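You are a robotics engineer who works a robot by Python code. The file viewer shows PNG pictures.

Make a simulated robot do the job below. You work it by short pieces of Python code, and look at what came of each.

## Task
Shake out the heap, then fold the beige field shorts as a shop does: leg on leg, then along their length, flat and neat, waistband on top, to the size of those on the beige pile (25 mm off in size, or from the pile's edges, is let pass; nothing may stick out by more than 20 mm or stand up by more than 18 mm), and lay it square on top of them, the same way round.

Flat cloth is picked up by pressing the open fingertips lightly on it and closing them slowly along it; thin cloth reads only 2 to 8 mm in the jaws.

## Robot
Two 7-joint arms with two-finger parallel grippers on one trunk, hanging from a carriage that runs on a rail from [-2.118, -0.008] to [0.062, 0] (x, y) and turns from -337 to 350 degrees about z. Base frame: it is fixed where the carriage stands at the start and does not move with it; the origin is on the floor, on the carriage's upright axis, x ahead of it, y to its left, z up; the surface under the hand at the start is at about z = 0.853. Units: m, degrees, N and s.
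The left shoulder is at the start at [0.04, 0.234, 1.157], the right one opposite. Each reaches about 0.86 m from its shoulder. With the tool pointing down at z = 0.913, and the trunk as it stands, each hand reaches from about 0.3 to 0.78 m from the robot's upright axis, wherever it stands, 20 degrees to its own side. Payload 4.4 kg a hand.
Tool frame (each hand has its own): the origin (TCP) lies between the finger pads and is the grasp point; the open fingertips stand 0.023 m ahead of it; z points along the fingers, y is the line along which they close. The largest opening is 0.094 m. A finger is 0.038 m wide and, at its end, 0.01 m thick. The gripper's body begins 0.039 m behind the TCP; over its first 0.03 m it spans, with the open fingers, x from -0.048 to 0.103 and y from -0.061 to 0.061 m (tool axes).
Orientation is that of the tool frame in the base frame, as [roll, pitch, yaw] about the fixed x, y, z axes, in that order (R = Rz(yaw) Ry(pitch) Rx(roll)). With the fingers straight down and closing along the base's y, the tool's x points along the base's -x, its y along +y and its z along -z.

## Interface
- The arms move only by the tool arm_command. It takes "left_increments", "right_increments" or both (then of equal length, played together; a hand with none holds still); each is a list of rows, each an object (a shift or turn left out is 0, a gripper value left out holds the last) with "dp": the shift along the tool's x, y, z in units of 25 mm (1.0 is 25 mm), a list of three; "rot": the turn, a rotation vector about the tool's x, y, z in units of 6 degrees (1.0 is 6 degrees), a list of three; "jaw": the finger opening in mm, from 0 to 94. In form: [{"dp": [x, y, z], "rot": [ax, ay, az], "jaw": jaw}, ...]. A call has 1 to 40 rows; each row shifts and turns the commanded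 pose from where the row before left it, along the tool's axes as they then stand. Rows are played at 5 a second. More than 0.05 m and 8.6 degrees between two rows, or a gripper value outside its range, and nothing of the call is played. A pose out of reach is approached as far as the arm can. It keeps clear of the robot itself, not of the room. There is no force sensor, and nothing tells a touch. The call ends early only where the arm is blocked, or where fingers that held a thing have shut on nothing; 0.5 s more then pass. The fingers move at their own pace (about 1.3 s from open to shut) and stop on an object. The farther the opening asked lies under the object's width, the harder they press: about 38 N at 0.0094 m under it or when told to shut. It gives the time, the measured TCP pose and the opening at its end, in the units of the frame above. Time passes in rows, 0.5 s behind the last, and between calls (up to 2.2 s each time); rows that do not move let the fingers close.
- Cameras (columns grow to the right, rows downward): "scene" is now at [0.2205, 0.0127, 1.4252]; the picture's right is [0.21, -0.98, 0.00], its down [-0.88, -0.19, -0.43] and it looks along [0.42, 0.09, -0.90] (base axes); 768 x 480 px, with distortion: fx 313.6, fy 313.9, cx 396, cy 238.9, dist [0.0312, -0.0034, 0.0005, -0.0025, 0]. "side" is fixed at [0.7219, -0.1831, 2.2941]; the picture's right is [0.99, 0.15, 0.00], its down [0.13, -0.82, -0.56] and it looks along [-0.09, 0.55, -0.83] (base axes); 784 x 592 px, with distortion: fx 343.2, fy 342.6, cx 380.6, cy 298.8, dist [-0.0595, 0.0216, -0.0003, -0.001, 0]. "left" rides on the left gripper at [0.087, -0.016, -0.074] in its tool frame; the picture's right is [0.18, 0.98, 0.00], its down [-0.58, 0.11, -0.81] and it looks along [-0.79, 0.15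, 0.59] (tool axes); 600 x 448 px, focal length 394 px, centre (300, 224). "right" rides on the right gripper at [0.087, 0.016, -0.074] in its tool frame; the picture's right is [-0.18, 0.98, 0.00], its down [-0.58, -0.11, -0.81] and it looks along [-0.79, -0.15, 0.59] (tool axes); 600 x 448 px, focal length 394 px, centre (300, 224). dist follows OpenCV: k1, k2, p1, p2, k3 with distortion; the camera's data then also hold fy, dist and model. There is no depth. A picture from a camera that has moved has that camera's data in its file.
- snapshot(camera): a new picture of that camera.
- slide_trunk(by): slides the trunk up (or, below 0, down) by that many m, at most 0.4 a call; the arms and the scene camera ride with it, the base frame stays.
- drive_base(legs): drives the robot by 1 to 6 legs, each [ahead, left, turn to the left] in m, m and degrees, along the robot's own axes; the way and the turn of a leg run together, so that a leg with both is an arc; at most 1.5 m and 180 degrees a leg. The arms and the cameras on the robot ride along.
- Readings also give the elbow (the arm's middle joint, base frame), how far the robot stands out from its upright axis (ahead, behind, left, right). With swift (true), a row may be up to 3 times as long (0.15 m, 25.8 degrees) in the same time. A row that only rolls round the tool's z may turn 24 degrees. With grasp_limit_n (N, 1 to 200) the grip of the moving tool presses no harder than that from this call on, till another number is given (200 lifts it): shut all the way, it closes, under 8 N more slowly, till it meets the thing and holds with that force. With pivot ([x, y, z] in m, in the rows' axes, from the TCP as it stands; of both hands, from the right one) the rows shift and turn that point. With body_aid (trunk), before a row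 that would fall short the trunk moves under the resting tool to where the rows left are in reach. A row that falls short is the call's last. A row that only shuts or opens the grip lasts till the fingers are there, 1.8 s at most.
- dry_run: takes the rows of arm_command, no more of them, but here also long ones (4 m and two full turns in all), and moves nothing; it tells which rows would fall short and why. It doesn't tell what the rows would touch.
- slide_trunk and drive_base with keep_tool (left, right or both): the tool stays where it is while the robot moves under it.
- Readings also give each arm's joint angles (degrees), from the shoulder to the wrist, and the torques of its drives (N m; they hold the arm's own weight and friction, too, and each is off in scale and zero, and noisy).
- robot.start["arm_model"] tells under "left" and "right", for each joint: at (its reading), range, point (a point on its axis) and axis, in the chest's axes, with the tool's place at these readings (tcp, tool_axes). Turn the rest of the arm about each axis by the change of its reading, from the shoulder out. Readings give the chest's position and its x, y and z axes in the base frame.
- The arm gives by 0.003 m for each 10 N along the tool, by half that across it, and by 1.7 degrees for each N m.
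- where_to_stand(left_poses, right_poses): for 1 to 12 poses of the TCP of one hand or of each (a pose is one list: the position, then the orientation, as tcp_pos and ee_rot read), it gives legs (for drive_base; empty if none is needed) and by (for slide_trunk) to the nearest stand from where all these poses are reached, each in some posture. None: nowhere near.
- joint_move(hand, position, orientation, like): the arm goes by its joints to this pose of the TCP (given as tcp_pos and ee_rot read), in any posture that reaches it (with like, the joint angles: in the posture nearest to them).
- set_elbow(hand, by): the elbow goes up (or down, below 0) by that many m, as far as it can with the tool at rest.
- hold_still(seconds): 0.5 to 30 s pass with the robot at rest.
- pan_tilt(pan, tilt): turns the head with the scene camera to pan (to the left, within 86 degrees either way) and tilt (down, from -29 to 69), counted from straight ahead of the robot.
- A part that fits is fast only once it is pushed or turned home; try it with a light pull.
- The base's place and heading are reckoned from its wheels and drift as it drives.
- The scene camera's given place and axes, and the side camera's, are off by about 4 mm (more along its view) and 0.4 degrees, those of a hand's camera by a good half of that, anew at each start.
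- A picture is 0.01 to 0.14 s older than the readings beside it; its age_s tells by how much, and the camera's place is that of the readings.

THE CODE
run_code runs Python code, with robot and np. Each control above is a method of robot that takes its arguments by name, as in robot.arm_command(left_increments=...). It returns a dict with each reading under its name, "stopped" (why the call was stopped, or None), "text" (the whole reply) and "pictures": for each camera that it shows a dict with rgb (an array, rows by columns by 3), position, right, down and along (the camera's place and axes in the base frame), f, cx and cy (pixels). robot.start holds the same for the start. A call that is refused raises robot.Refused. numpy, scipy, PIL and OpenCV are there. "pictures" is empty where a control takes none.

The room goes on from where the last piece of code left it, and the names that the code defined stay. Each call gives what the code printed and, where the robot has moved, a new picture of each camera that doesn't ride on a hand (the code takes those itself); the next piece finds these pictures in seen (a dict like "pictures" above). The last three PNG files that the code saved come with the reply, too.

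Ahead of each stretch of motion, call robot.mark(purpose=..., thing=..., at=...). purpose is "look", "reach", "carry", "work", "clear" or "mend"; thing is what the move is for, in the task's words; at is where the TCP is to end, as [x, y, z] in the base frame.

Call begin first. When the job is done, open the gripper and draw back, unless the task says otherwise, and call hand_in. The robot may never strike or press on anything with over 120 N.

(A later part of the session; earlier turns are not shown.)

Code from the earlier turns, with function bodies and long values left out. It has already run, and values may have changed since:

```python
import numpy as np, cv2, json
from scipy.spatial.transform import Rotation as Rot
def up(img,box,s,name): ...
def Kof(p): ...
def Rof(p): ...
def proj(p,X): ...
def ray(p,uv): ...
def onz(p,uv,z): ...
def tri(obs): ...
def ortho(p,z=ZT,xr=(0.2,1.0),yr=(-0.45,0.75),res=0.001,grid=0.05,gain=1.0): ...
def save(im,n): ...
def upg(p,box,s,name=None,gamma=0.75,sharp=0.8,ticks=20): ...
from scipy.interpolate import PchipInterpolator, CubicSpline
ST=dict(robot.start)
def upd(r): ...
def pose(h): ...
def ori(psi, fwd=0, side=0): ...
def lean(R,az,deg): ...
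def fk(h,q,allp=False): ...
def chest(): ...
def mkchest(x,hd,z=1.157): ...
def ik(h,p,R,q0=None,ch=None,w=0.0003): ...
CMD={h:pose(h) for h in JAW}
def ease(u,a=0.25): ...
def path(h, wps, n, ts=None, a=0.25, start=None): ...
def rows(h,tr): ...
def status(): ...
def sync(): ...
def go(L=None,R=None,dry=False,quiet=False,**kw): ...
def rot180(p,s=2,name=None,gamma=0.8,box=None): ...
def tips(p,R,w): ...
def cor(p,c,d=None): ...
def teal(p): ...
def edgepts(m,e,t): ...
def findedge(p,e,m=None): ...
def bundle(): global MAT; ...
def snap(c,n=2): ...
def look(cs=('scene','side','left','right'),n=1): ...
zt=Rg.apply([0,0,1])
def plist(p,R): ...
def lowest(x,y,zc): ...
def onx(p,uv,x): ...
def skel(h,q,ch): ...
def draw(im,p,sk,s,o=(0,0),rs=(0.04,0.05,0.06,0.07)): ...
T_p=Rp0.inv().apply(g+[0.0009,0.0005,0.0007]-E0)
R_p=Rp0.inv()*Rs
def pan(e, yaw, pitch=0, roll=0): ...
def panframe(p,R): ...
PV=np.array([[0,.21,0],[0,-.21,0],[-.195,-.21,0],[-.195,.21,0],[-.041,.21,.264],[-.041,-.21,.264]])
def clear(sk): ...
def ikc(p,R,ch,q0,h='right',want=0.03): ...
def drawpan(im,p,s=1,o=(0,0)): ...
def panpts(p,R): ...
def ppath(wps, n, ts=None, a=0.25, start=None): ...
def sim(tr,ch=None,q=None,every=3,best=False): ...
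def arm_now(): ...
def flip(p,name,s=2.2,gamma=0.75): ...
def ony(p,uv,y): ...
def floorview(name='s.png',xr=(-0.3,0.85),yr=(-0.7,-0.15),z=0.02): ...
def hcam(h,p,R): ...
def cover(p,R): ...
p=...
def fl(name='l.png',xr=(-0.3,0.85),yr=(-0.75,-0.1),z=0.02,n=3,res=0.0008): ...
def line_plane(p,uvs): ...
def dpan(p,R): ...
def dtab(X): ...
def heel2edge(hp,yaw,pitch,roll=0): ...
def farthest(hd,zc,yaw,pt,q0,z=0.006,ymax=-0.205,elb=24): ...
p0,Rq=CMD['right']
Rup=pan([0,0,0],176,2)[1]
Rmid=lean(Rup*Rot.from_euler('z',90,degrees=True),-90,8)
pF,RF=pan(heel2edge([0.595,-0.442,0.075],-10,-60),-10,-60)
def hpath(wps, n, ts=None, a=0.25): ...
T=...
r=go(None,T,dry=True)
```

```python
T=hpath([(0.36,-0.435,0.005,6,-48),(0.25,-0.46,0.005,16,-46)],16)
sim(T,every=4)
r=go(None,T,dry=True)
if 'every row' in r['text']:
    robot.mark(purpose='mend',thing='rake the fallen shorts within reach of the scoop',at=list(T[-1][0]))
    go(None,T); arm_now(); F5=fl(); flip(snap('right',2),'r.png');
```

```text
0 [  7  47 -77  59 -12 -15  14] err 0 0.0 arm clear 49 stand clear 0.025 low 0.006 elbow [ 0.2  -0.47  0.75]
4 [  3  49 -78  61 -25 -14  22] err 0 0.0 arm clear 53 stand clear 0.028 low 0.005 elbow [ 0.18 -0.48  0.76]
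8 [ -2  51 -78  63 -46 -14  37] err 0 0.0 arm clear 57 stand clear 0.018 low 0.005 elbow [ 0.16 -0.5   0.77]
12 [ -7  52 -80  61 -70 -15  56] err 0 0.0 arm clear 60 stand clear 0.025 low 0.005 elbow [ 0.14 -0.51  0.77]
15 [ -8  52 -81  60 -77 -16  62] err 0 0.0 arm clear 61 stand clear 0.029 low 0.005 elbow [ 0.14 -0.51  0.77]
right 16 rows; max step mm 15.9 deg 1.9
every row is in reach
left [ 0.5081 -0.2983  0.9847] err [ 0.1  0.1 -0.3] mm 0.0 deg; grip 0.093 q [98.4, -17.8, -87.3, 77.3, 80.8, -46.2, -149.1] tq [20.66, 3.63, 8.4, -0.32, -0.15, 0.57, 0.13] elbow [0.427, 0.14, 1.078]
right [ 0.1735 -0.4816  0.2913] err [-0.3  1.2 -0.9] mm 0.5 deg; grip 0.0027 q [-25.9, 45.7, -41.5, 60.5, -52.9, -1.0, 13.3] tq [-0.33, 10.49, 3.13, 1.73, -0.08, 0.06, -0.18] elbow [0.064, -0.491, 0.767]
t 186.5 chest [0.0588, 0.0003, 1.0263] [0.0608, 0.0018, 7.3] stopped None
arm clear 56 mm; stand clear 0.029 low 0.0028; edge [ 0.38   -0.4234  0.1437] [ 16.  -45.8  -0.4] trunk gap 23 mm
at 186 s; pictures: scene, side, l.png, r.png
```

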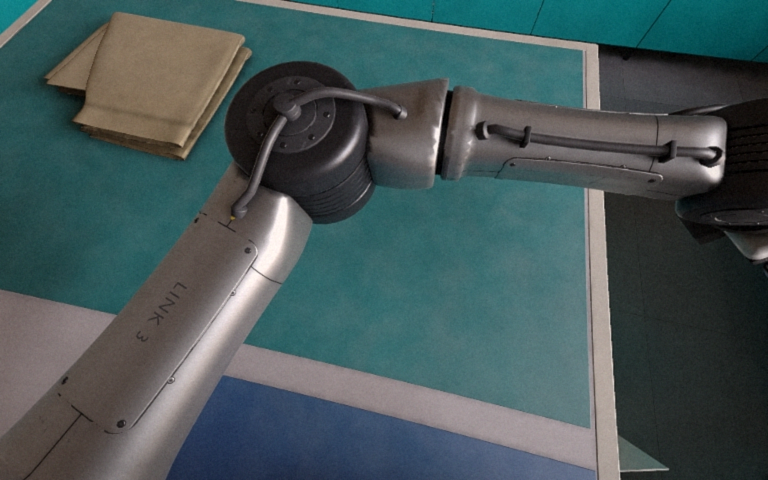

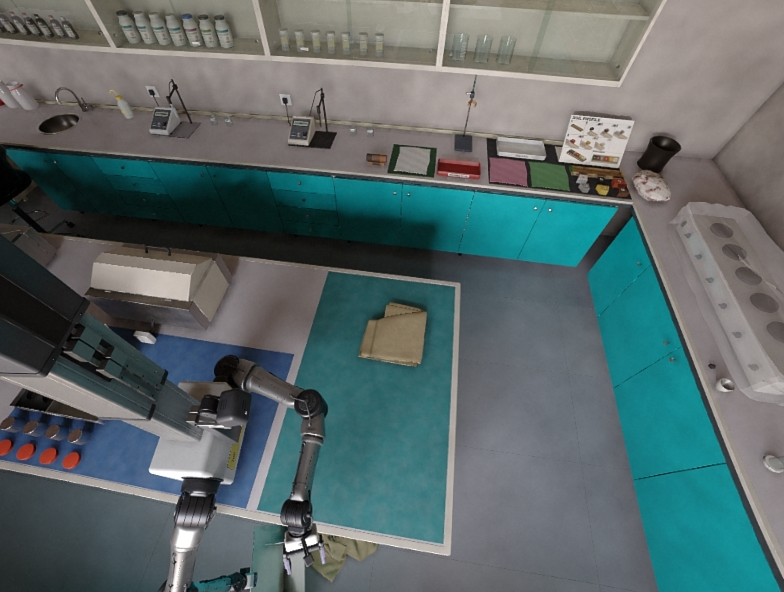

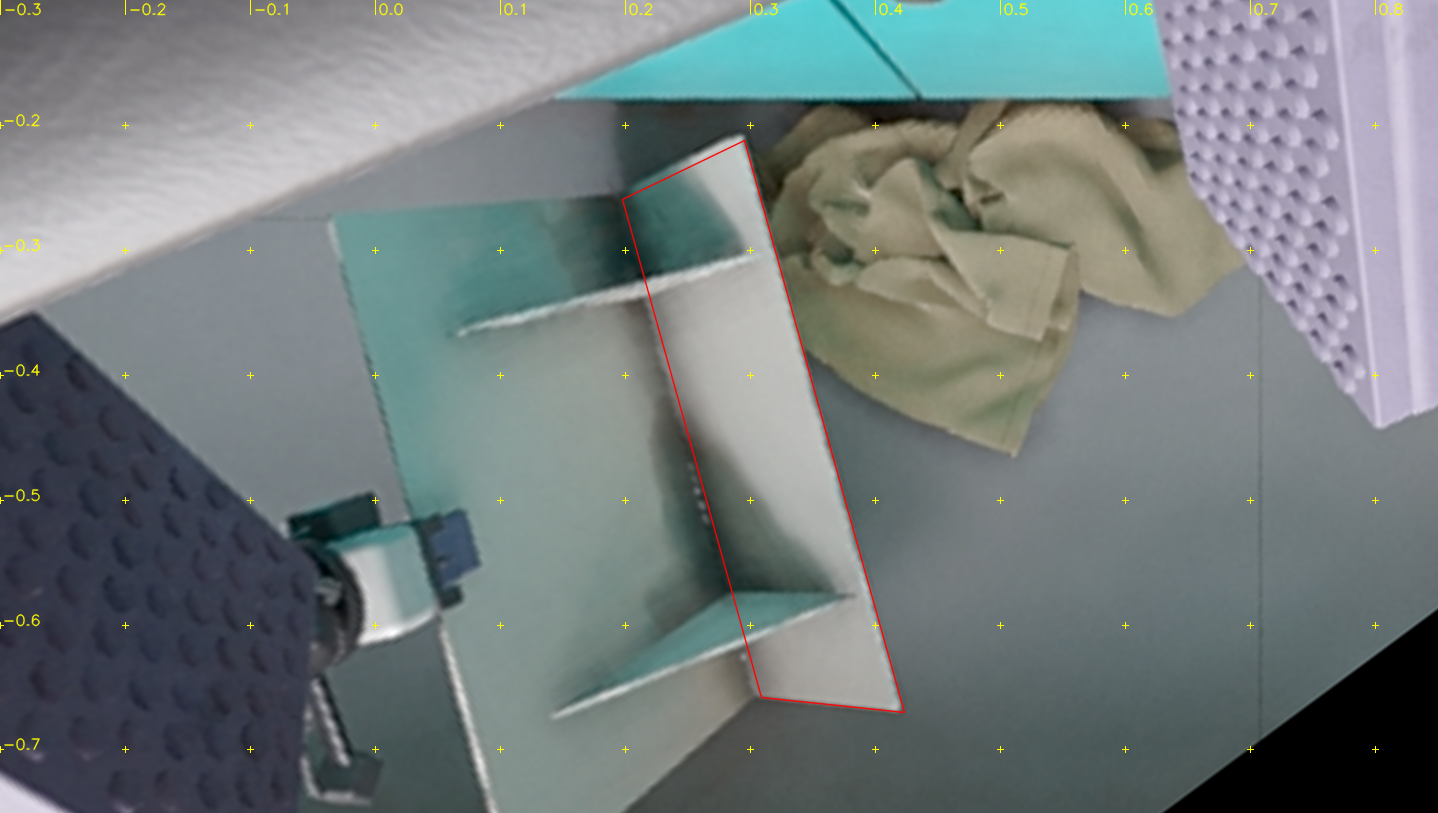

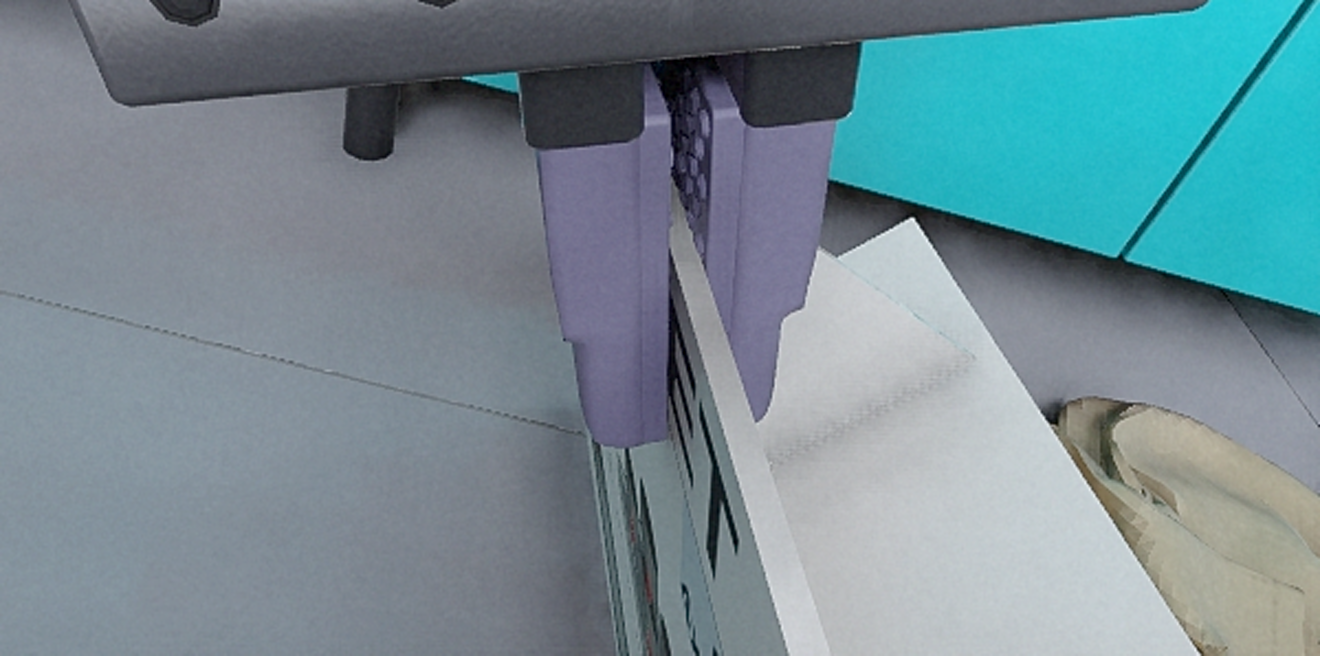

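```python
sync(); PANYAW=16
T=ppath([(0.36,-0.47,0.17,12,-30),(0.30,-0.52,0.16,5,-4)],12)
sim(T,every=3)
L=path('left',[((0.53,-0.08,1.06),ori(-215,-25,4)),((0.52,0.33,1.10),ori(-150,0,0))],22)
TT=T+[T[-1]]*10
r=go(L,TT,dry=True)
# the side grip, in the stand's frame
bS=np.array([0.507,0,0.862]); bS/=np.linalg.norm(bS); nS=np.array([bS[2],0,-bS[0]]); yS=np.array([0,1.,0])
e_,Q_=panframe(*pan([0,0,0],0)); print('board dir from the present grip',R_p.apply([0,0,-1]))
R_s=Rot.from_matrix(np.c_[bS,np.cross(yS,bS),yS]); 
T_s=T_p+bS*(-0.165); T_s[1]=-0.21+0.014
print(T_s,np.linalg.norm(T_s[[0,2]]-[-0.195,0]))
ch=(np.array([0.059,0,1.226]),chest()[1]); ET=np.array([0.60,0.02,0.853])
for q0 in([100,50,-100,90,120,-90,-70],[100,50,-100,90,-60,90,110]):
    print('set down',ik('right',*pan(ET,0),q0,ch))
for q0 in([60,70,-100,100,120,-50,-70],[60,70,-100,100,-60,50,110],[60,70,-100,100,-60,50,-110],[60,70,-100,100,120,-50,110]):
    o=ik('right',ET+T_s,R_s,q0,ch); print('side grip',np.round(o[0]),o[1:],np.round(skel('right',o[0],ch)[3],2))
```

```text
0 [-24  48 -47  62 -48  -3  13] err 0 0.0 arm clear 59 stand clear 0.032 low 0.007 elbow [ 0.07 -0.5   0.77]
3 [ -4  65 -82  79   0 -13  -9] err 0 0.0 arm clear 82 stand clear 0.063 low 0.058 elbow [ 0.16 -0.55  0.84]
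6 [  27   69 -115   84   51  -18  -42] err 0 0.0 arm clear 91 stand clear 0.084 low 0.102 elbow [ 0.23 -0.56  0.88]
9 [  41   67 -127   81   88  -29  -70] err 0 0.0 arm clear 91 stand clear 0.093 low 0.139 elbow [ 0.27 -0.55  0.89]
11 [  42   66 -127   79   93  -32  -74] err 0 0.0 arm clear 90 stand clear 0.094 low 0.146 elbow [ 0.28 -0.54  0.88]
left 22 rows; max step mm 39.3 deg 6.5
right 22 rows; max step mm 24.9 deg 4.8
every row is in reach
board dir from the present grip [5.07538363e-01 5.55111512e-17 8.61629160e-01]
[-0.12735111 -0.196       0.11447661] 0.13297092634572522
set down (array([ 97.05505357,  19.76954751, -97.01652888,  83.16616171,
       125.89665594, -96.55906504, -18.98916544]), np.float64(3.7427061984175985e-07), np.float64(0.0))
set down (array([ 108.04716793,   16.82346438, -114.2847913 ,   83.14955726,
        -41.91491677,   87.36770774,  152.75108062]), np.float64(5.5510071123809434e-08), np.float64(0.0))
side grip [  63.   71. -104.  112.   14.   44. -109.] (np.float64(2.9607840111832024e-07), np.float64(0.0)) [ 0.31 -0.55  1.15]
side grip [  94.   62. -145.  112. -143.  -51.   51.] (np.float64(4.2886723479965164e-07), np.float64(0.0)) [ 0.36 -0.52  1.21]
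side grip [ 44.  71. -81. 112.   2.  43. -99.] (np.float64(1.0198972880335431e-07), np.float64(0.0)) [ 0.28 -0.55  1.12]
side grip [ 15.  66. -44. 112. 161. -45. 100.] (np.float64(5.657171386765209e-07), np.float64(0.0)) [ 0.24 -0.55  1.06]
at 186 s; pictures: scene, side
```

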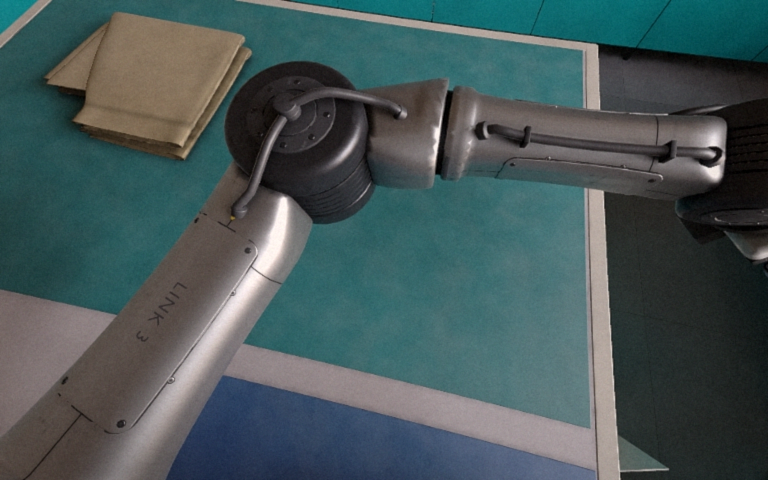

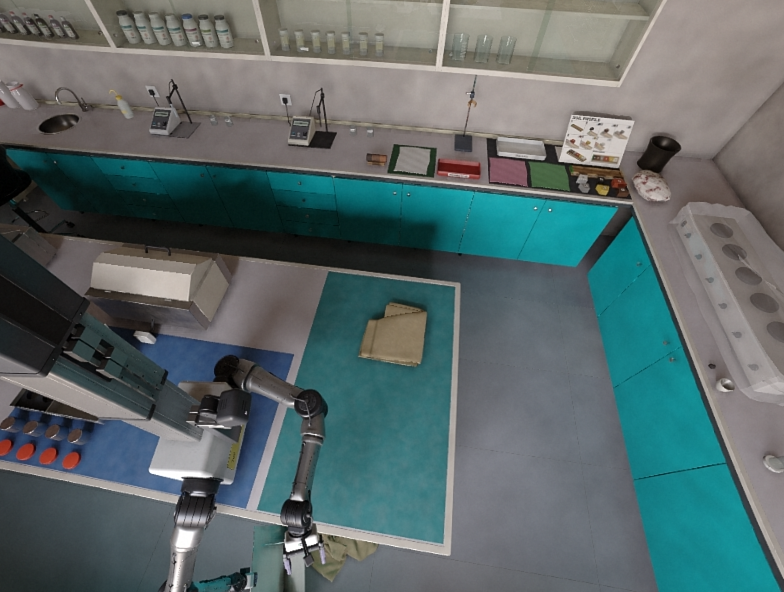

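```python
robot.mark(purpose='mend',thing='set the card stand on the table to grip it by its end',at=[0.56,0.02,1.11])
go(L,TT); PANYAW=5; arm_now()
if not ST['stopped']:
    upd(robot.slide_trunk(by=0.20)); sync(); arm_now()
    T=ppath([(0.42,-0.54,0.62,-8,0),(0.52,-0.53,0.88,-20,0),(0.58,-0.30,0.92,-15,0),(0.60,0.0,0.885,0,0),(0.60,0.02,0.858,0,0)],36)
    sim(T); print(min(dpan(p,R)[0] for p,R,_ in T[:-5])); r=go(None,T,dry=True)
```

```text
left [0.5193 0.3292 1.0992] err [-0.7 -0.8 -0.8] mm 0.3 deg; grip 0.093 q [119.6, 47.3, -93.5, 95.9, 112.1, -105.6, -106.5] tq [19.31, -3.81, 7.66, -2.12, 0.06, -0.14, 0.05] elbow [0.274, 0.521, 1.161]
right [ 0.2393 -0.5264  0.4137] err [ 0.5 -0.1  0.7] mm 0.4 deg; grip 0.0027 q [49.4, 63.2, -139.4, 79.1, 99.4, -27.4, -75.2] tq [7.24, 9.2, 1.27, 1.2, 0.02, -0.37, -0.16] elbow [0.298, -0.532, 0.886]
t 192.0 chest [0.0589, 0.0003, 1.0256] [0.0608, 0.0018, 7.3] stopped None
arm clear 89 mm; stand clear 0.094 low 0.1457; edge [ 0.3017 -0.5189  0.161 ] [ 5.2 -4.3  0.2] trunk gap 23 mm
arm clear 234 mm; stand clear 0.088 low 0.3454; edge [ 0.3013 -0.5195  0.3604] [ 5.2 -4.3  0.1] trunk gap 223 mm
0 [  49   63 -139   79   99  -28  -75] err 0 0.0 arm clear 234 stand clear 0.088 low 0.348 elbow [ 0.3  -0.53  1.09]
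3 [  53   69 -135   84   96  -35  -74] err 0 0.0 arm clear 237 stand clear 0.090 low 0.382 elbow [ 0.28 -0.55  1.11]
6 [  60   79 -127   91   94  -51  -73] err 0 0.0 arm clear 245 stand clear 0.094 low 0.458 elbow [ 0.25 -0.58  1.16]
9 [  68   88 -114   97   95  -73  -71] err 0 0.0 arm clear 276 stand clear 0.085 low 0.570 elbow [ 0.21 -0.59  1.2 ]
12 [ 75  93 -98 100 100 -95 -65] err 0 0.0 arm clear 308 stand clear 0.066 low 0.697 elbow [ 0.19 -0.6   1.22]
15 [   5   93   -7   96  109 -113  -55] err 0 0.0 arm clear 308 stand clear 0.041 low 0.833 elbow [ 0.21 -0.59  1.24]
18 [ -25  105   20   91  121 -110  -54] err 0 0.0 arm clear 308 stand clear 0.041 low 0.893 elbow [ 0.25 -0.57  1.31]
21 [ -42  117   39   97  132 -102  -41] err 0 0.0 arm clear 308 stand clear 0.062 low 0.916 elbow [ 0.31 -0.53  1.35]
24 [-61 128  63  99 134 -99 -27] err 0 0.0 arm clear 308 stand clear 0.065 low 0.919 elbow [ 0.39 -0.47  1.34]
27 [-64 145  65  95 138 -92 -27] err 4 0.8 arm clear 308 stand clear 0.054 low 0.908 elbow [ 0.45 -0.38  1.36]
30 [-64 145  66 101 137 -79 -25] err 51 11.8 arm clear 308 stand clear 0.037 low 0.891 elbow [ 0.45 -0.38  1.36]
33 [-64 145  64 104 136 -71 -24] err 73 16.3 arm clear 308 stand clear 0.013 low 0.867 elbow [ 0.45 -0.38  1.36]
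35 [-64 145  63 105 136 -69 -24] err 77 17.1 arm clear 308 stand clear 0.004 low 0.858 elbow [ 0.45 -0.38  1.36]
0.03702710413237853
right 36 rows; max step mm 52.9 deg 2.9
right hand would fall short: row 29, 30, 31, 32, 33, 34, 35, 36 (row 29: joint 1, 2 at its end (1 is at the shoulder); short by 0.022 m and 1.0 degrees; another posture of the arm reaches the last pose; with body_aid the robot looks for a place from which the rows are in reach)
at 195 s; pictures: scene, side
```

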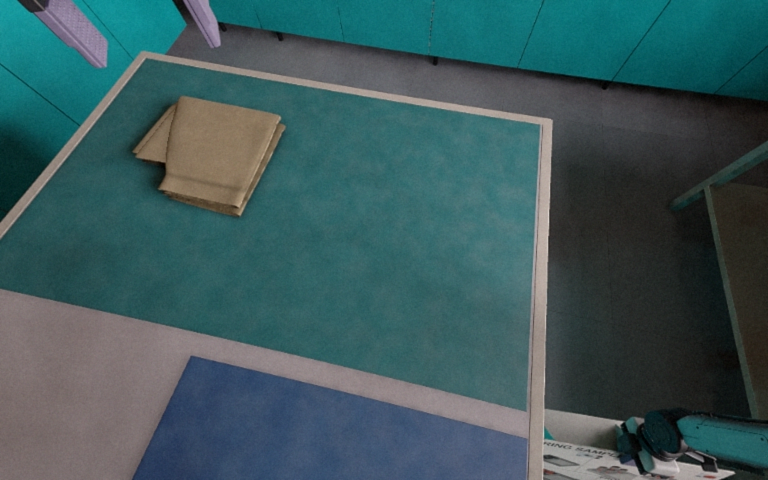

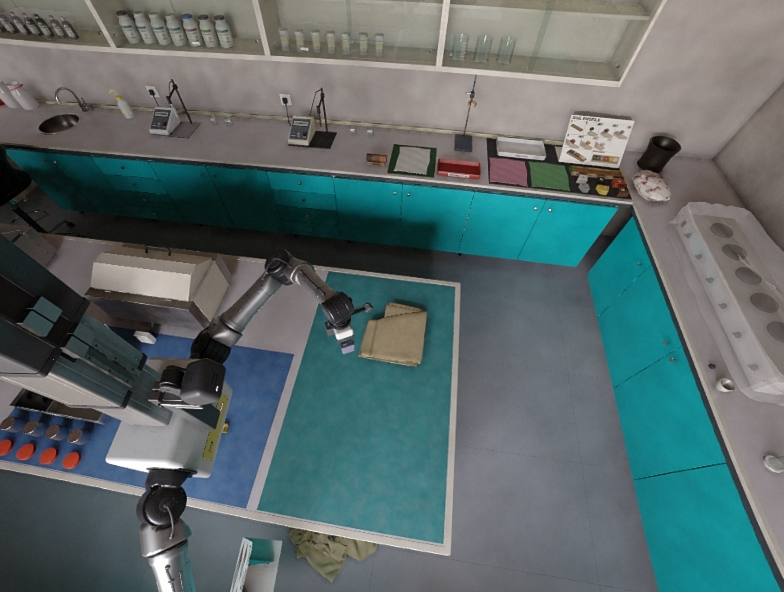

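```python
ET=np.array([0.62,0.0,0.853]); YT=-12
T=ppath([(0.50,-0.52,0.52,-8,0),(0.62,-0.545,0.72,-25,0),(0.63,-0.53,0.90,-30,0),(0.63,-0.30,0.925,-25,0),(0.62,-0.03,0.885,YT,0),(*(ET+[0,0,0.001]),YT,0)],40)
sim(T); print(min(dpan(p,R)[0] for p,R,_ in T[:-6])); r=go(None,T,dry=True)
```

```text
0 [  49   63 -139   79   99  -28  -75] err 0 0.0 arm clear 234 stand clear 0.088 low 0.347 elbow [ 0.3  -0.53  1.09]
3 [  51   65 -135   79  100  -34  -76] err 0 0.0 arm clear 233 stand clear 0.086 low 0.365 elbow [ 0.3  -0.54  1.1 ]
6 [  56   68 -127   79  102  -48  -78] err 0 0.0 arm clear 232 stand clear 0.082 low 0.409 elbow [ 0.3  -0.54  1.12]
9 [  62   69 -116   76  104  -66  -77] err 0 0.0 arm clear 237 stand clear 0.072 low 0.482 elbow [ 0.31 -0.55  1.14]
12 [  68   70 -104   72  105  -83  -72] err 0 0.0 arm clear 269 stand clear 0.052 low 0.574 elbow [ 0.32 -0.55  1.16]
15 [  74   68  -93   62  105 -100  -66] err 0 0.0 arm clear 303 stand clear 0.046 low 0.681 elbow [ 0.34 -0.54  1.18]
18 [  93   69  -97   64  109 -112  -57] err 0 0.0 arm clear 308 stand clear 0.032 low 0.812 elbow [ 0.33 -0.54  1.23]
21 [ 122   65 -128   65  123 -113  -54] err 0 0.0 arm clear 308 stand clear 0.051 low 0.904 elbow [ 0.34 -0.53  1.31]
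24 [ 119   62 -118   80  127 -109  -36] err 0 0.0 arm clear 308 stand clear 0.067 low 0.921 elbow [ 0.35 -0.52  1.31]
27 [ 110   53 -105   88  130 -104  -21] err 0 0.0 arm clear 308 stand clear 0.070 low 0.924 elbow [ 0.4  -0.48  1.3 ]
30 [ 102   41  -95   89  129 -101  -14] err 0 0.0 arm clear 308 stand clear 0.059 low 0.913 elbow [ 0.45 -0.41  1.29]
33 [ 98  30 -92  86 127 -99 -11] err 0 0.0 arm clear 308 stand clear 0.039 low 0.893 elbow [ 0.48 -0.34  1.27]
36 [ 96  24 -93  83 126 -96 -11] err 0 0.0 arm clear 308 stand clear 0.016 low 0.870 elbow [ 0.5  -0.3   1.26]
39 [ 96  23 -95  81 126 -94 -11] err 0 0.0 arm clear 308 stand clear 0.000 low 0.854 elbow [ 0.5  -0.29  1.26]
0.02702451896076672
right 40 rows; max step mm 50.9 deg 3.4
every row is in reach
at 195 s; pictures: scene, side
```

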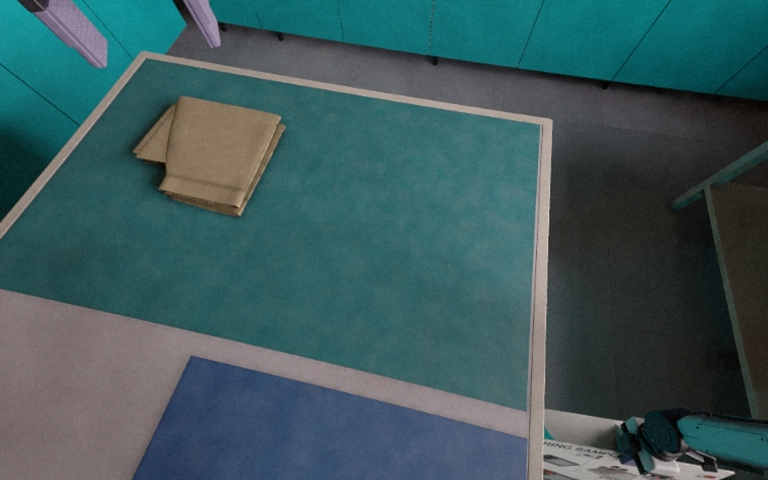

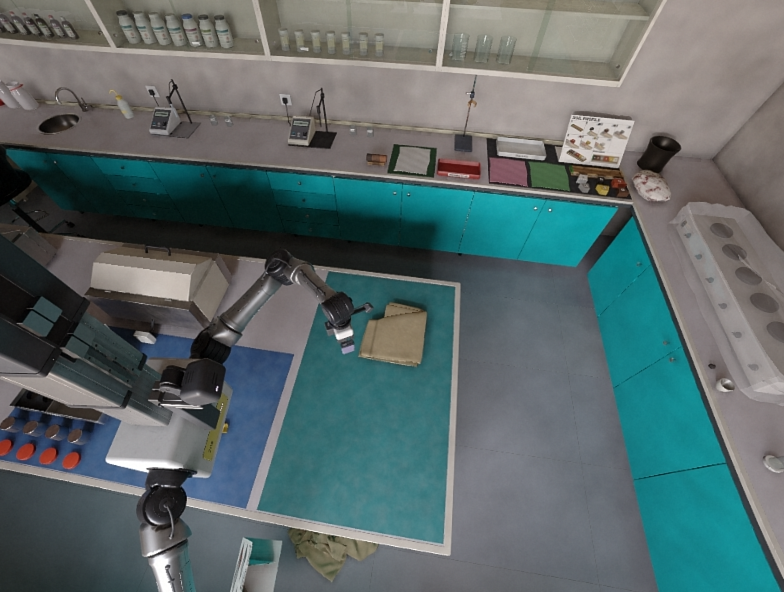

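```python
T=ppath([(0.50,-0.53,0.52,-8,0),(0.62,-0.56,0.72,-25,0),(0.63,-0.545,0.90,-30,0),(0.63,-0.30,0.925,-25,0),(0.62,-0.03,0.885,YT,0),(*(ET+[0,0,0.001]),YT,0)],40,a=0.17)
r=go(None,T,dry=True)
if 'every row' in r['text']:
    go(None,T); PANYAW=YT; arm_now()
    if not ST['stopped']:
        TOPPOSE=pose('right'); E_meas,Q_meas=panframe(*TOPPOSE)
        p,Rq=CMD['right']; zt=Rq.apply([0,0,1])
        R=path('right',[(None,None,36)],4,a=0)
        R+=path('right',[(p-0.065*zt,Rq,44),((0.58,-0.28,1.20),ori(80,0,12),44),((0.47,-0.50,1.12),ori(78,35,5),44)],20,start=R[-1])
        r=go(None,R,dry=True)
        if 'every row' in r['text']: go(None,R)
        S=look(('scene','side'),2)
```

```text
right 40 rows; max step mm 46.8 deg 3.1
every row is in reach
left [0.5192 0.3287 1.2993] err [-0.1 -0.3  1.1] mm 0.0 deg; grip 0.093 q [120.5, 47.2, -94.7, 95.8, 112.6, -105.2, -106.7] tq [19.51, -3.27, 7.64, -2.29, 0.11, -0.06, 0.05] elbow [0.273, 0.521, 1.363]
right [0.5804 0.0062 1.1125] err [ 3.3 -2.   1.8] mm 0.4 deg; grip 0.0027 q [106.4, 20.4, -112.0, 81.0, 137.8, -85.9, -19.3] tq [20.91, -0.85, 8.63, -2.31, 0.81, -0.03, -0.14] elbow [0.49, -0.283, 1.315]
t 203.5 chest [0.0588, 0.0002, 1.2246] [0.0608, 0.0018, 7.3] stopped None
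arm clear 307 mm; stand clear 0.001 low 0.8546; edge [ 6.231e-01 -8.000e-04  8.557e-01] [-12.3   0.1   0.3] trunk gap 222 mm
right 24 rows; max step mm 51.5 deg 5.6
every row is in reach
Traceback (most recent call last):
  File "code64", line 12, in <module>
    if 'every row' in r['text']: go(None,R)
                                 ~~^^^^^^^^
  File "code4", line 77, in go
    r=upd(robot.arm_command(**args,**kw))
          ~~~~~~~~~~~~~~~~~^^^^^^^^^^^^^
Refused: row 13 steps farther than a row can; nothing moved
at 204 s; pictures: scene, side
```

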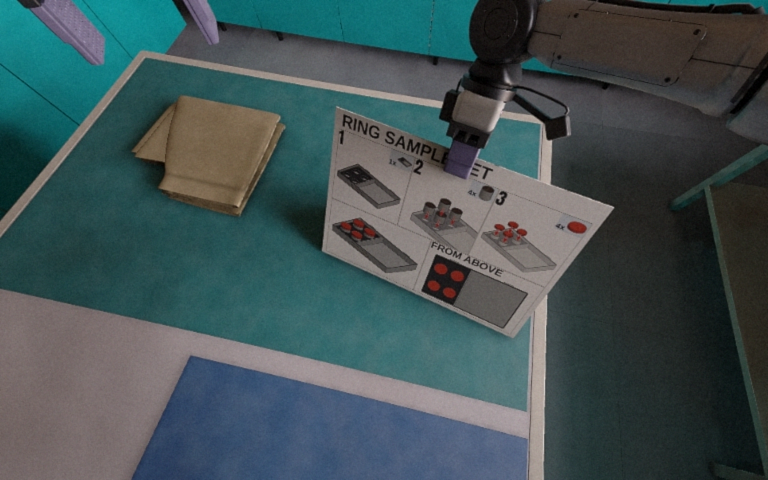

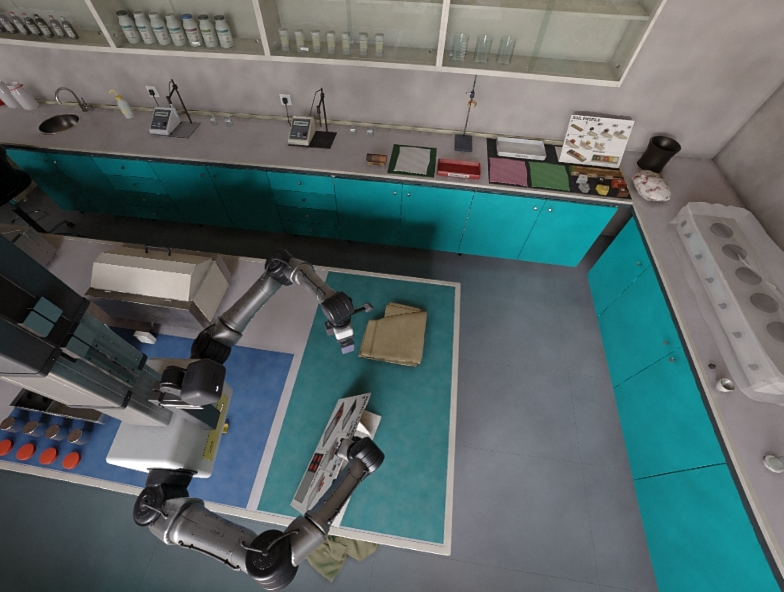

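```python
R=path('right',[(p-[0,0,0.0015],None,36)],4,a=0)
R+=path('right',[(p-0.065*zt,Rq,44),((0.58,-0.28,1.20),ori(70,0,12),44),((0.47,-0.52,1.13),ori(40,10,20),44)],24,start=R[-1],a=0.2)
r=go(None,R,dry=True)
if 'every row' in r['text']:
    go(None,R)
    S=look(('scene','side'),3)
    def drawstand(p,e,Q,box,s):
        im=upg(p,box,s,ticks=50); o=np.array(box[:2])
        for i,j in[(0,1),(1,2),(2,3),(3,0),(3,4),(4,5),(5,2)]:
            u=(proj(p,np.linspace(Q.apply(PV[i])+e,Q.apply(PV[j])+e,20))-o+0.5)*s
            cv2.polylines(im,[u.astype(np.int32)],False,(255,0,0),1,cv2.LINE_AA)
        return im
    Es=np.array([E_meas[0],E_meas[1],0.853]); Qs=Rot.from_euler('z',-12.3,degrees=True)
    save(drawstand(S['scene'],Es,Qs,(300,90,640,350),3.5),'a.png')
    gS=Es+Qs.apply(T_s); RS=Qs*R_s; pre=gS-0.25*RS.apply([0,0,1])+[0,0,0.06]
    o=ik('right',pre,RS,[63,71,-104,112,14,44,-109]); print(np.round(o[0]),o[1:],pre,np.round(skel('right',o[0],chest()),2))
    o2=ik('right',gS,RS,o[0]); print(np.round(o2[0]),o2[1:])
```

```text
right 28 rows; max step mm 41.2 deg 4.2
every row is in reach
left [0.5193 0.3288 1.2993] err [ 0.  -0.2  1.1] mm 0.0 deg; grip 0.093 q [120.5, 47.3, -94.7, 95.8, 112.6, -105.1, -106.7] tq [19.47, -3.24, 7.1, -1.35, 0.06, -0.09, 0.08] elbow [0.272, 0.521, 1.363]
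right [ 0.4715 -0.5231  1.13  ] err [ 1.5 -3.1  0. ] mm 0.3 deg; grip 0.0427 q [131.2, 98.1, -116.6, 98.2, 110.0, -105.3, -23.5] tq [6.83, -13.0, 8.39, 1.71, 0.32, 0.16, -0.17] elbow [0.169, -0.6, 1.198]
t 210.6 chest [0.0589, 0.0001, 1.225] [0.0608, 0.0018, 7.3] stopped None
[  65.  103. -106.  109.   10.   69. -103.] (np.float64(2.2677347829074e-07), np.float64(0.0)) [ 0.40369783 -0.4094537   1.02747661] [[ 0.12 -0.15  1.23]
 [ 0.13 -0.23  1.23]
 [ 0.12 -0.34  1.24]
 [ 0.12 -0.6   1.24]
 [ 0.21 -0.61  1.17]
 [ 0.37 -0.57  1.03]
 [ 0.38 -0.51  1.03]
 [ 0.4  -0.41  1.03]]
[  47.   74.  -90.  121.   27.   31. -124.] (np.float64(1.7605576697197253e-07), np.float64(0.0))
at 211 s; pictures: scene, side, a.png
```

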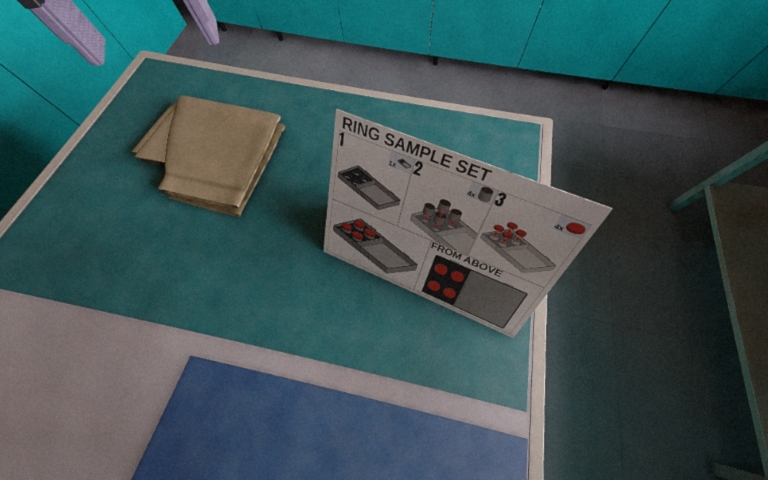

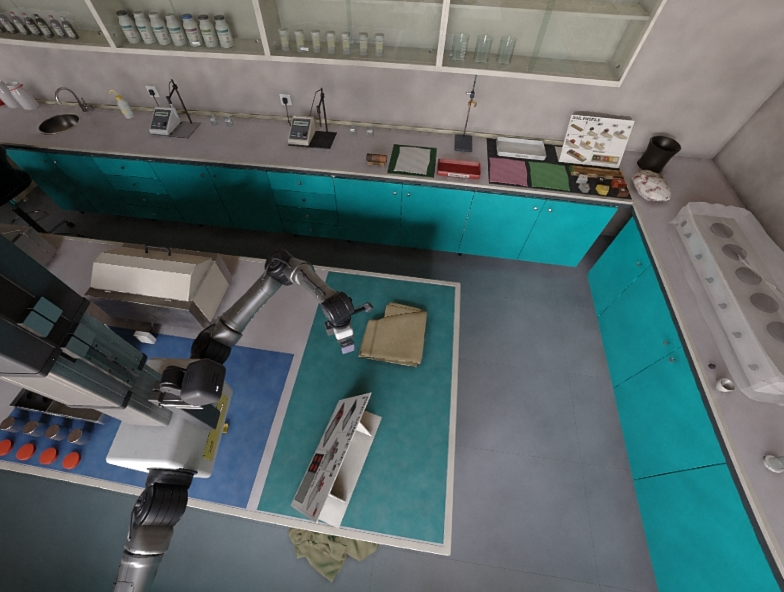

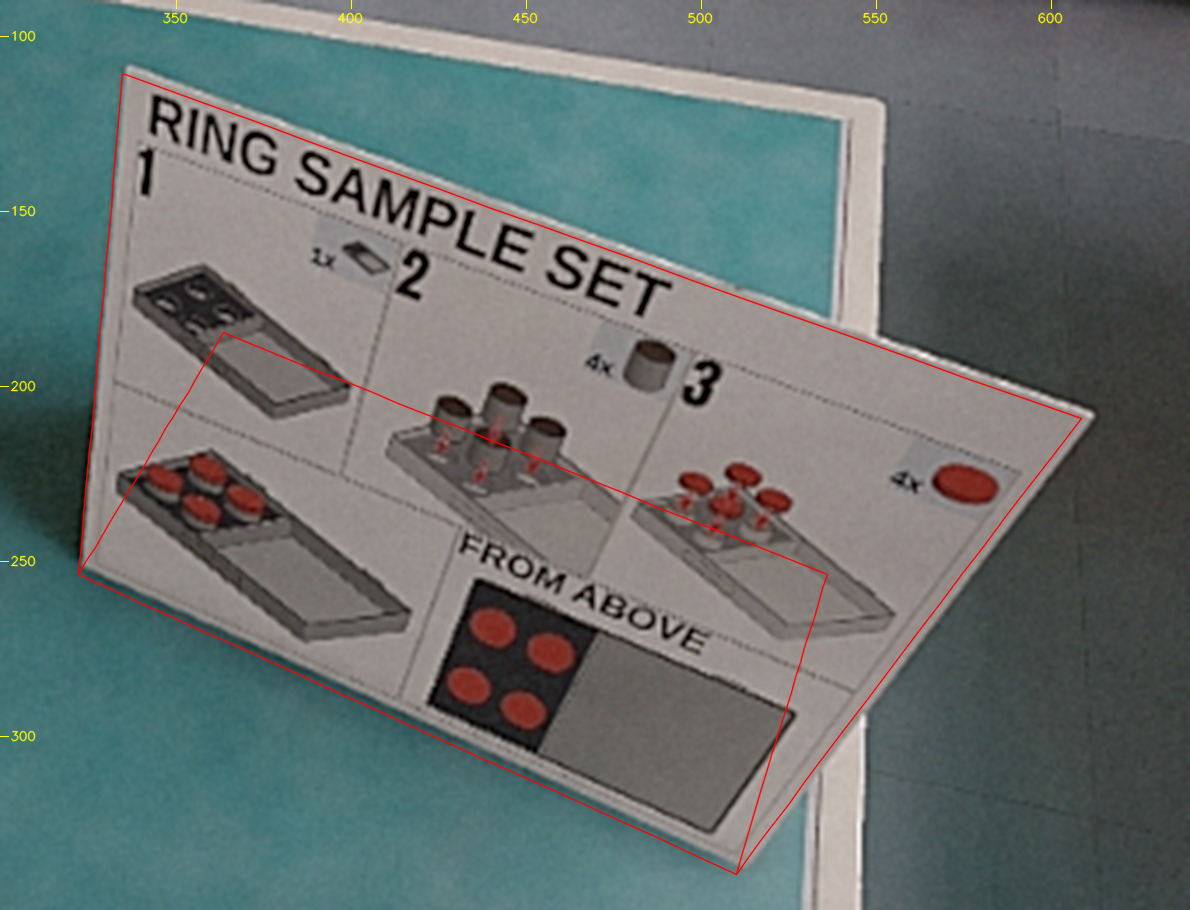

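```python
pre=np.array([0.50,-0.40,1.01])
o=ik('right',pre,RS,[70,75,-104,105,14,55,-109]); qa=np.array(ST['right_joint angles']); print(np.round(o[0]),o[1:])
for t in np.linspace(0,1,9):
    sk=skel('right',qa+(o[0]-qa)*t,chest()); print(np.round(sk[-1],2),np.round(sk[5],2))
```

```text
[  69.   90. -106.   95.   13.   69.  -99.] (np.float64(9.741437615610693e-08), np.float64(0.0))
[ 0.47 -0.52  1.13] [ 0.48 -0.58  1.28]
[ 0.53 -0.54  1.1 ] [ 0.49 -0.58  1.25]
[ 0.58 -0.57  1.08] [ 0.5  -0.58  1.22]
[ 0.62 -0.58  1.08] [ 0.5  -0.57  1.19]
[ 0.65 -0.57  1.08] [ 0.5  -0.57  1.15]
[ 0.65 -0.53  1.08] [ 0.5  -0.57  1.12]
[ 0.63 -0.48  1.06] [ 0.49 -0.56  1.08]
[ 0.58 -0.43  1.04] [ 0.48 -0.56  1.05]
[ 0.5  -0.4   1.01] [ 0.47 -0.56  1.01]
at 211 s; pictures: none, as the robot has not moved
```

```python
pre=np.array([0.485,-0.32,0.99])
o=ik('right',pre,RS,[65,75,-104,105,14,55,-109]); print(np.round(o[0]),o[1:])
robot.mark(purpose='mend',thing='grip the card stand by its end, as a longer rake',at=list(gS))
r=upd(robot.joint_move(hand='right',position=[float(x) for x in pre],orientation=[float(x) for x in RS.as_euler('xyz',degrees=True)],like=[float(x) for x in o[0]]))
CMD['right']=(pre,RS); status()
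Es=Es+[0.002,-0.001,0]; gS=Es+Qs.apply(T_s)
R=path('right',[(gS-0.06*RS.apply([0,0,1]),RS),(gS,RS)],10)
r=go(None,R,dry=True)
if 'every row' in r['text']:
    go(None,R); a=snap('right',1); save(a['rgb'],'r.png')
```

```text
[  66.   87. -106.  106.   16.   56. -107.] (np.float64(5.2310007886776854e-08), np.float64(0.0))
left [0.5193 0.3287 1.2992] err [ 0.  -0.3  1. ] mm 0.0 deg; grip 0.093 q [120.5, 47.2, -94.5, 95.6, 112.6, -105.3, -106.7] tq [20.09, -3.29, 7.56, -1.89, 0.07, -0.12, 0.14] elbow [0.273, 0.521, 1.362]
right [ 0.4853 -0.3198  0.9901] err [0.3 0.2 0.1] mm 0.2 deg; grip 0.0427 q [69.3, 86.7, -109.4, 106.7, 16.5, 55.7, -107.3] tq [7.9, 3.95, 6.92, 2.85, 0.6, 0.75, -0.22] elbow [0.222, -0.59, 1.196]
t 215.0 chest [0.0589, 0.0001, 1.2236] [0.0608, 0.0018, 7.3] stopped None
right 10 rows; max step mm 22.6 deg 0.0
every row is in reach
left [0.5193 0.3287 1.2993] err [ 0.  -0.3  1.1] mm 0.0 deg; grip 0.093 q [120.5, 47.2, -94.5, 95.6, 112.6, -105.3, -106.7] tq [19.43, -3.42, 7.19, -1.85, 0.08, -0.13, 0.07] elbow [0.273, 0.521, 1.362]
right [ 0.4592 -0.1659  0.9672] err [ 0.2  0.3 -0.3] mm 0.1 deg; grip 0.0427 q [59.6, 73.5, -104.0, 120.7, 33.5, 32.8, -129.8] tq [9.77, 5.18, 6.81, 5.53, 0.07, 0.82, -0.22] elbow [0.287, -0.559, 1.148]
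t 217.4 chest [0.0589, 0.0002, 1.2236] [0.0608, 0.0018, 7.3] stopped None
at 217 s; pictures: scene, side, r.png
```

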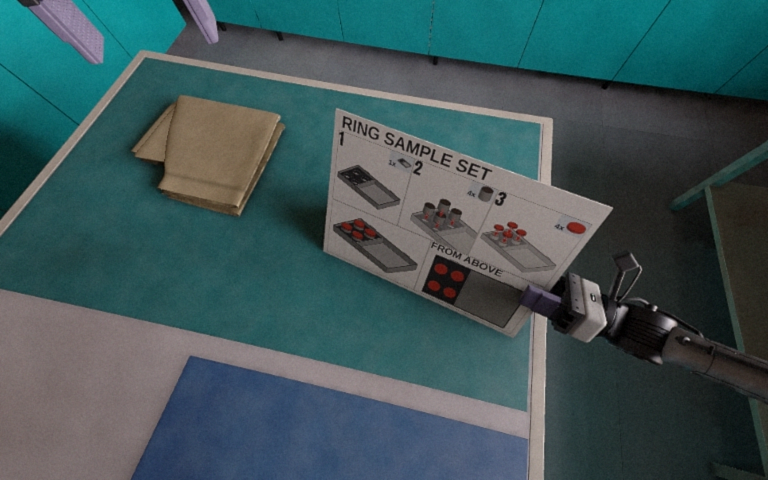

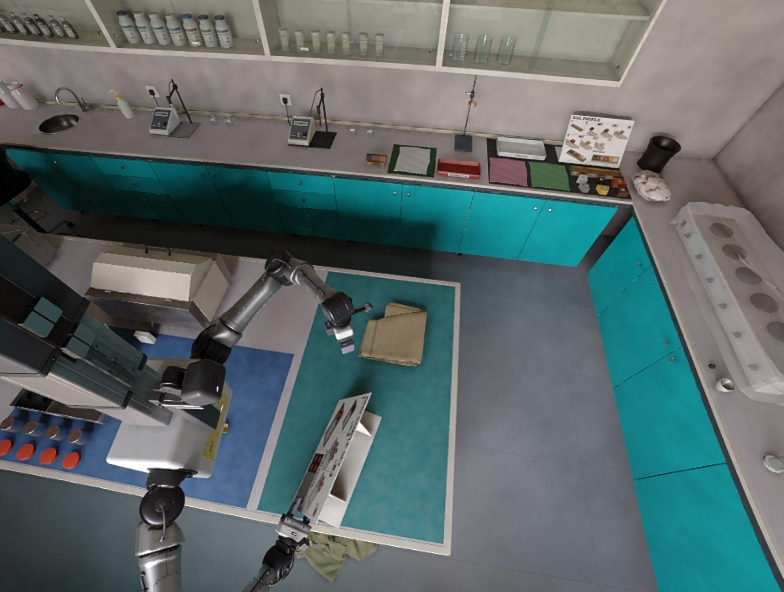

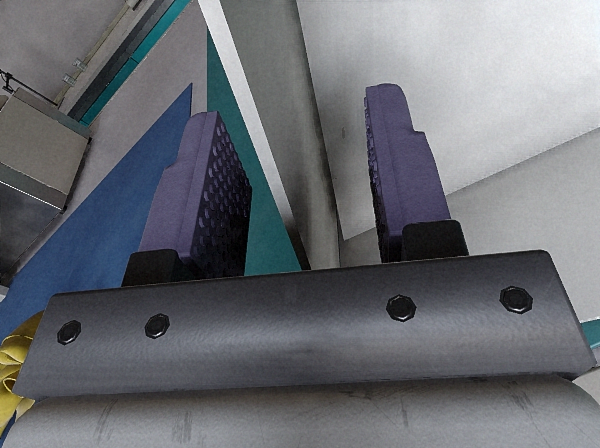

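```python
go(None,path('right',[(None,None,0)],5,a=0))
T_top,R_top=T_p.copy(),R_p
pm,Rm=pose('right'); T_p=T_s.copy(); R_p=R_s
REFS=snap('right',2)
BL=np.array([-0.195,0.21,0])+0.153*bS      # middle of the far blade, stand frame
def rake(b,yaw=0,ln=0,roll=0):
    R=ori(-90+yaw,0,ln); R=Rot.from_rotvec(np.radians(roll)*R.apply([0,1,0]))*R; Q=R*R_p.inv()
    return np.array(b,float)+Q.apply(T_p-BL),R
def blade(p,R):
    e,Q=panframe(p,R); return e+Q.apply(BL)
def rx(a): return Rot.from_rotvec(np.radians(-a)*Qs.apply([1,0,0]))
T=path('right',[(gS+[0,-0.005,0.03],RS),((0.47,-0.25,1.12),rx(18)*RS),((0.50,-0.44,1.23),rx(45)*Rot.from_rotvec(np.radians(-10)*RS.apply([0,0,1]))*RS),((0.53,-0.50,1.17),ori(-95,-8,5)),((0.52,-0.47,0.92),ori(-90,0,8)),rake([0.62,-0.40,0.31],0,12)],40,a=0.15)
sim(T); print([round(dpan(p,R)[0],3) for p,R,_ in T]); r=go(None,T,dry=True)
```

```text
left [0.5193 0.3288 1.2993] err [ 0.  -0.2  1.1] mm 0.0 deg; grip 0.093 q [120.5, 47.2, -94.5, 95.6, 112.6, -105.3, -106.7] tq [19.58, -3.75, 7.6, -1.75, 0.07, -0.09, 0.14] elbow [0.273, 0.521, 1.362]
right [ 0.4591 -0.1658  0.9674] err [ 0.1  0.4 -0.1] mm 0.4 deg; grip 0.0029 q [59.6, 73.5, -104.0, 120.7, 33.4, 32.9, -129.9] tq [9.57, 4.52, 6.53, 4.97, 0.29, 0.78, -0.05] elbow [0.288, -0.559, 1.148]
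t 218.9 chest [0.0589, 0.0002, 1.2236] [0.0608, 0.0018, 7.3] stopped None
0 [  60   74 -104  121   33   33 -129] err 0 0.0 arm clear 93 stand clear 0.002 low 0.856 elbow [ 0.29 -0.56  1.15]
3 [  63   79 -101  126   27   29 -119] err 0 0.0 arm clear 135 stand clear 0.030 low 0.884 elbow [ 0.27 -0.57  1.17]
6 [ 71  90 -90 131 -13  27 -67] err 0 0.0 arm clear 252 stand clear 0.034 low 0.888 elbow [ 0.21 -0.59  1.21]
9 [ 76  98 -77 124 -32  48 -40] err 0 0.0 arm clear 306 stand clear 0.027 low 0.881 elbow [ 0.16 -0.6   1.24]
12 [ 80  98 -66 109 -39  75 -37] err 0 0.0 arm clear 306 stand clear 0.019 low 0.873 elbow [ 0.16 -0.6   1.24]
15 [ 69  95 -50 100 -49  89 -42] err 0 0.0 arm clear 306 stand clear 0.023 low 0.835 elbow [ 0.18 -0.6   1.25]
18 [ 65  91 -43  96 -64  99 -52] err 0 0.0 arm clear 306 stand clear 0.030 low 0.789 elbow [ 0.2  -0.59  1.24]
21 [ 64  89 -44  99 -77 100 -62] err 0 0.0 arm clear 306 stand clear 0.015 low 0.757 elbow [ 0.21 -0.59  1.23]
24 [ 58  92 -49 104 -84  91 -66] err 0 0.0 arm clear 306 stand clear 0.058 low 0.710 elbow [ 0.2  -0.6   1.24]
27 [ 48  92 -58 109 -92  73 -64] err 0 0.0 arm clear 306 stand clear 0.066 low 0.605 elbow [ 0.2  -0.6   1.23]
30 [  40   86  -64  107 -105   61  -58] err 0 0.0 arm clear 259 stand clear 0.061 low 0.501 elbow [ 0.22 -0.59  1.19]
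33 [  34   77  -69  100 -116   51  -53] err 0 0.0 arm clear 185 stand clear 0.041 low 0.405 elbow [ 0.25 -0.57  1.14]
36 [  32   68  -71   91 -122   46  -50] err 0 0.0 arm clear 142 stand clear 0.026 low 0.333 elbow [ 0.27 -0.55  1.09]
39 [  31   65  -72   87 -124   44  -50] err 0 0.0 arm clear 132 stand clear 0.019 low 0.310 elbow [ 0.28 -0.54  1.07]
[np.float64(0.002), np.float64(0.01), np.float64(0.024), np.float64(0.03), np.float64(0.031), np.float64(0.033), np.float64(0.034), np.float64(0.033), np.float64(0.029), np.float64(0.027), np.float64(0.025), np.float64(0.024), np.float64(0.019), np.float64(0.012), np.float64(0.009), np.float64(0.023), np.float64(0.032), np.float64(0.035), np.float64(0.03), np.float64(0.016), np.float64(0.002), np.float64(0.015), np.float64(0.044), np.float64(0.053), np.float64(0.058), np.float64(0.062), np.float64(0.064), np.float64(0.066), np.float64(0.068), np.float64(0.066), np.float64(0.061), np.float64(0.055), np.float64(0.048), np.float64(0.041), np.float64(0.035), np.float64(0.032), np.float64(0.026), np.float64(0.022), np.float64(0.02), np.float64(0.019)]
right 40 rows; max step mm 41.1 deg 5.8
every row is in reach
at 219 s; pictures: scene, side
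```

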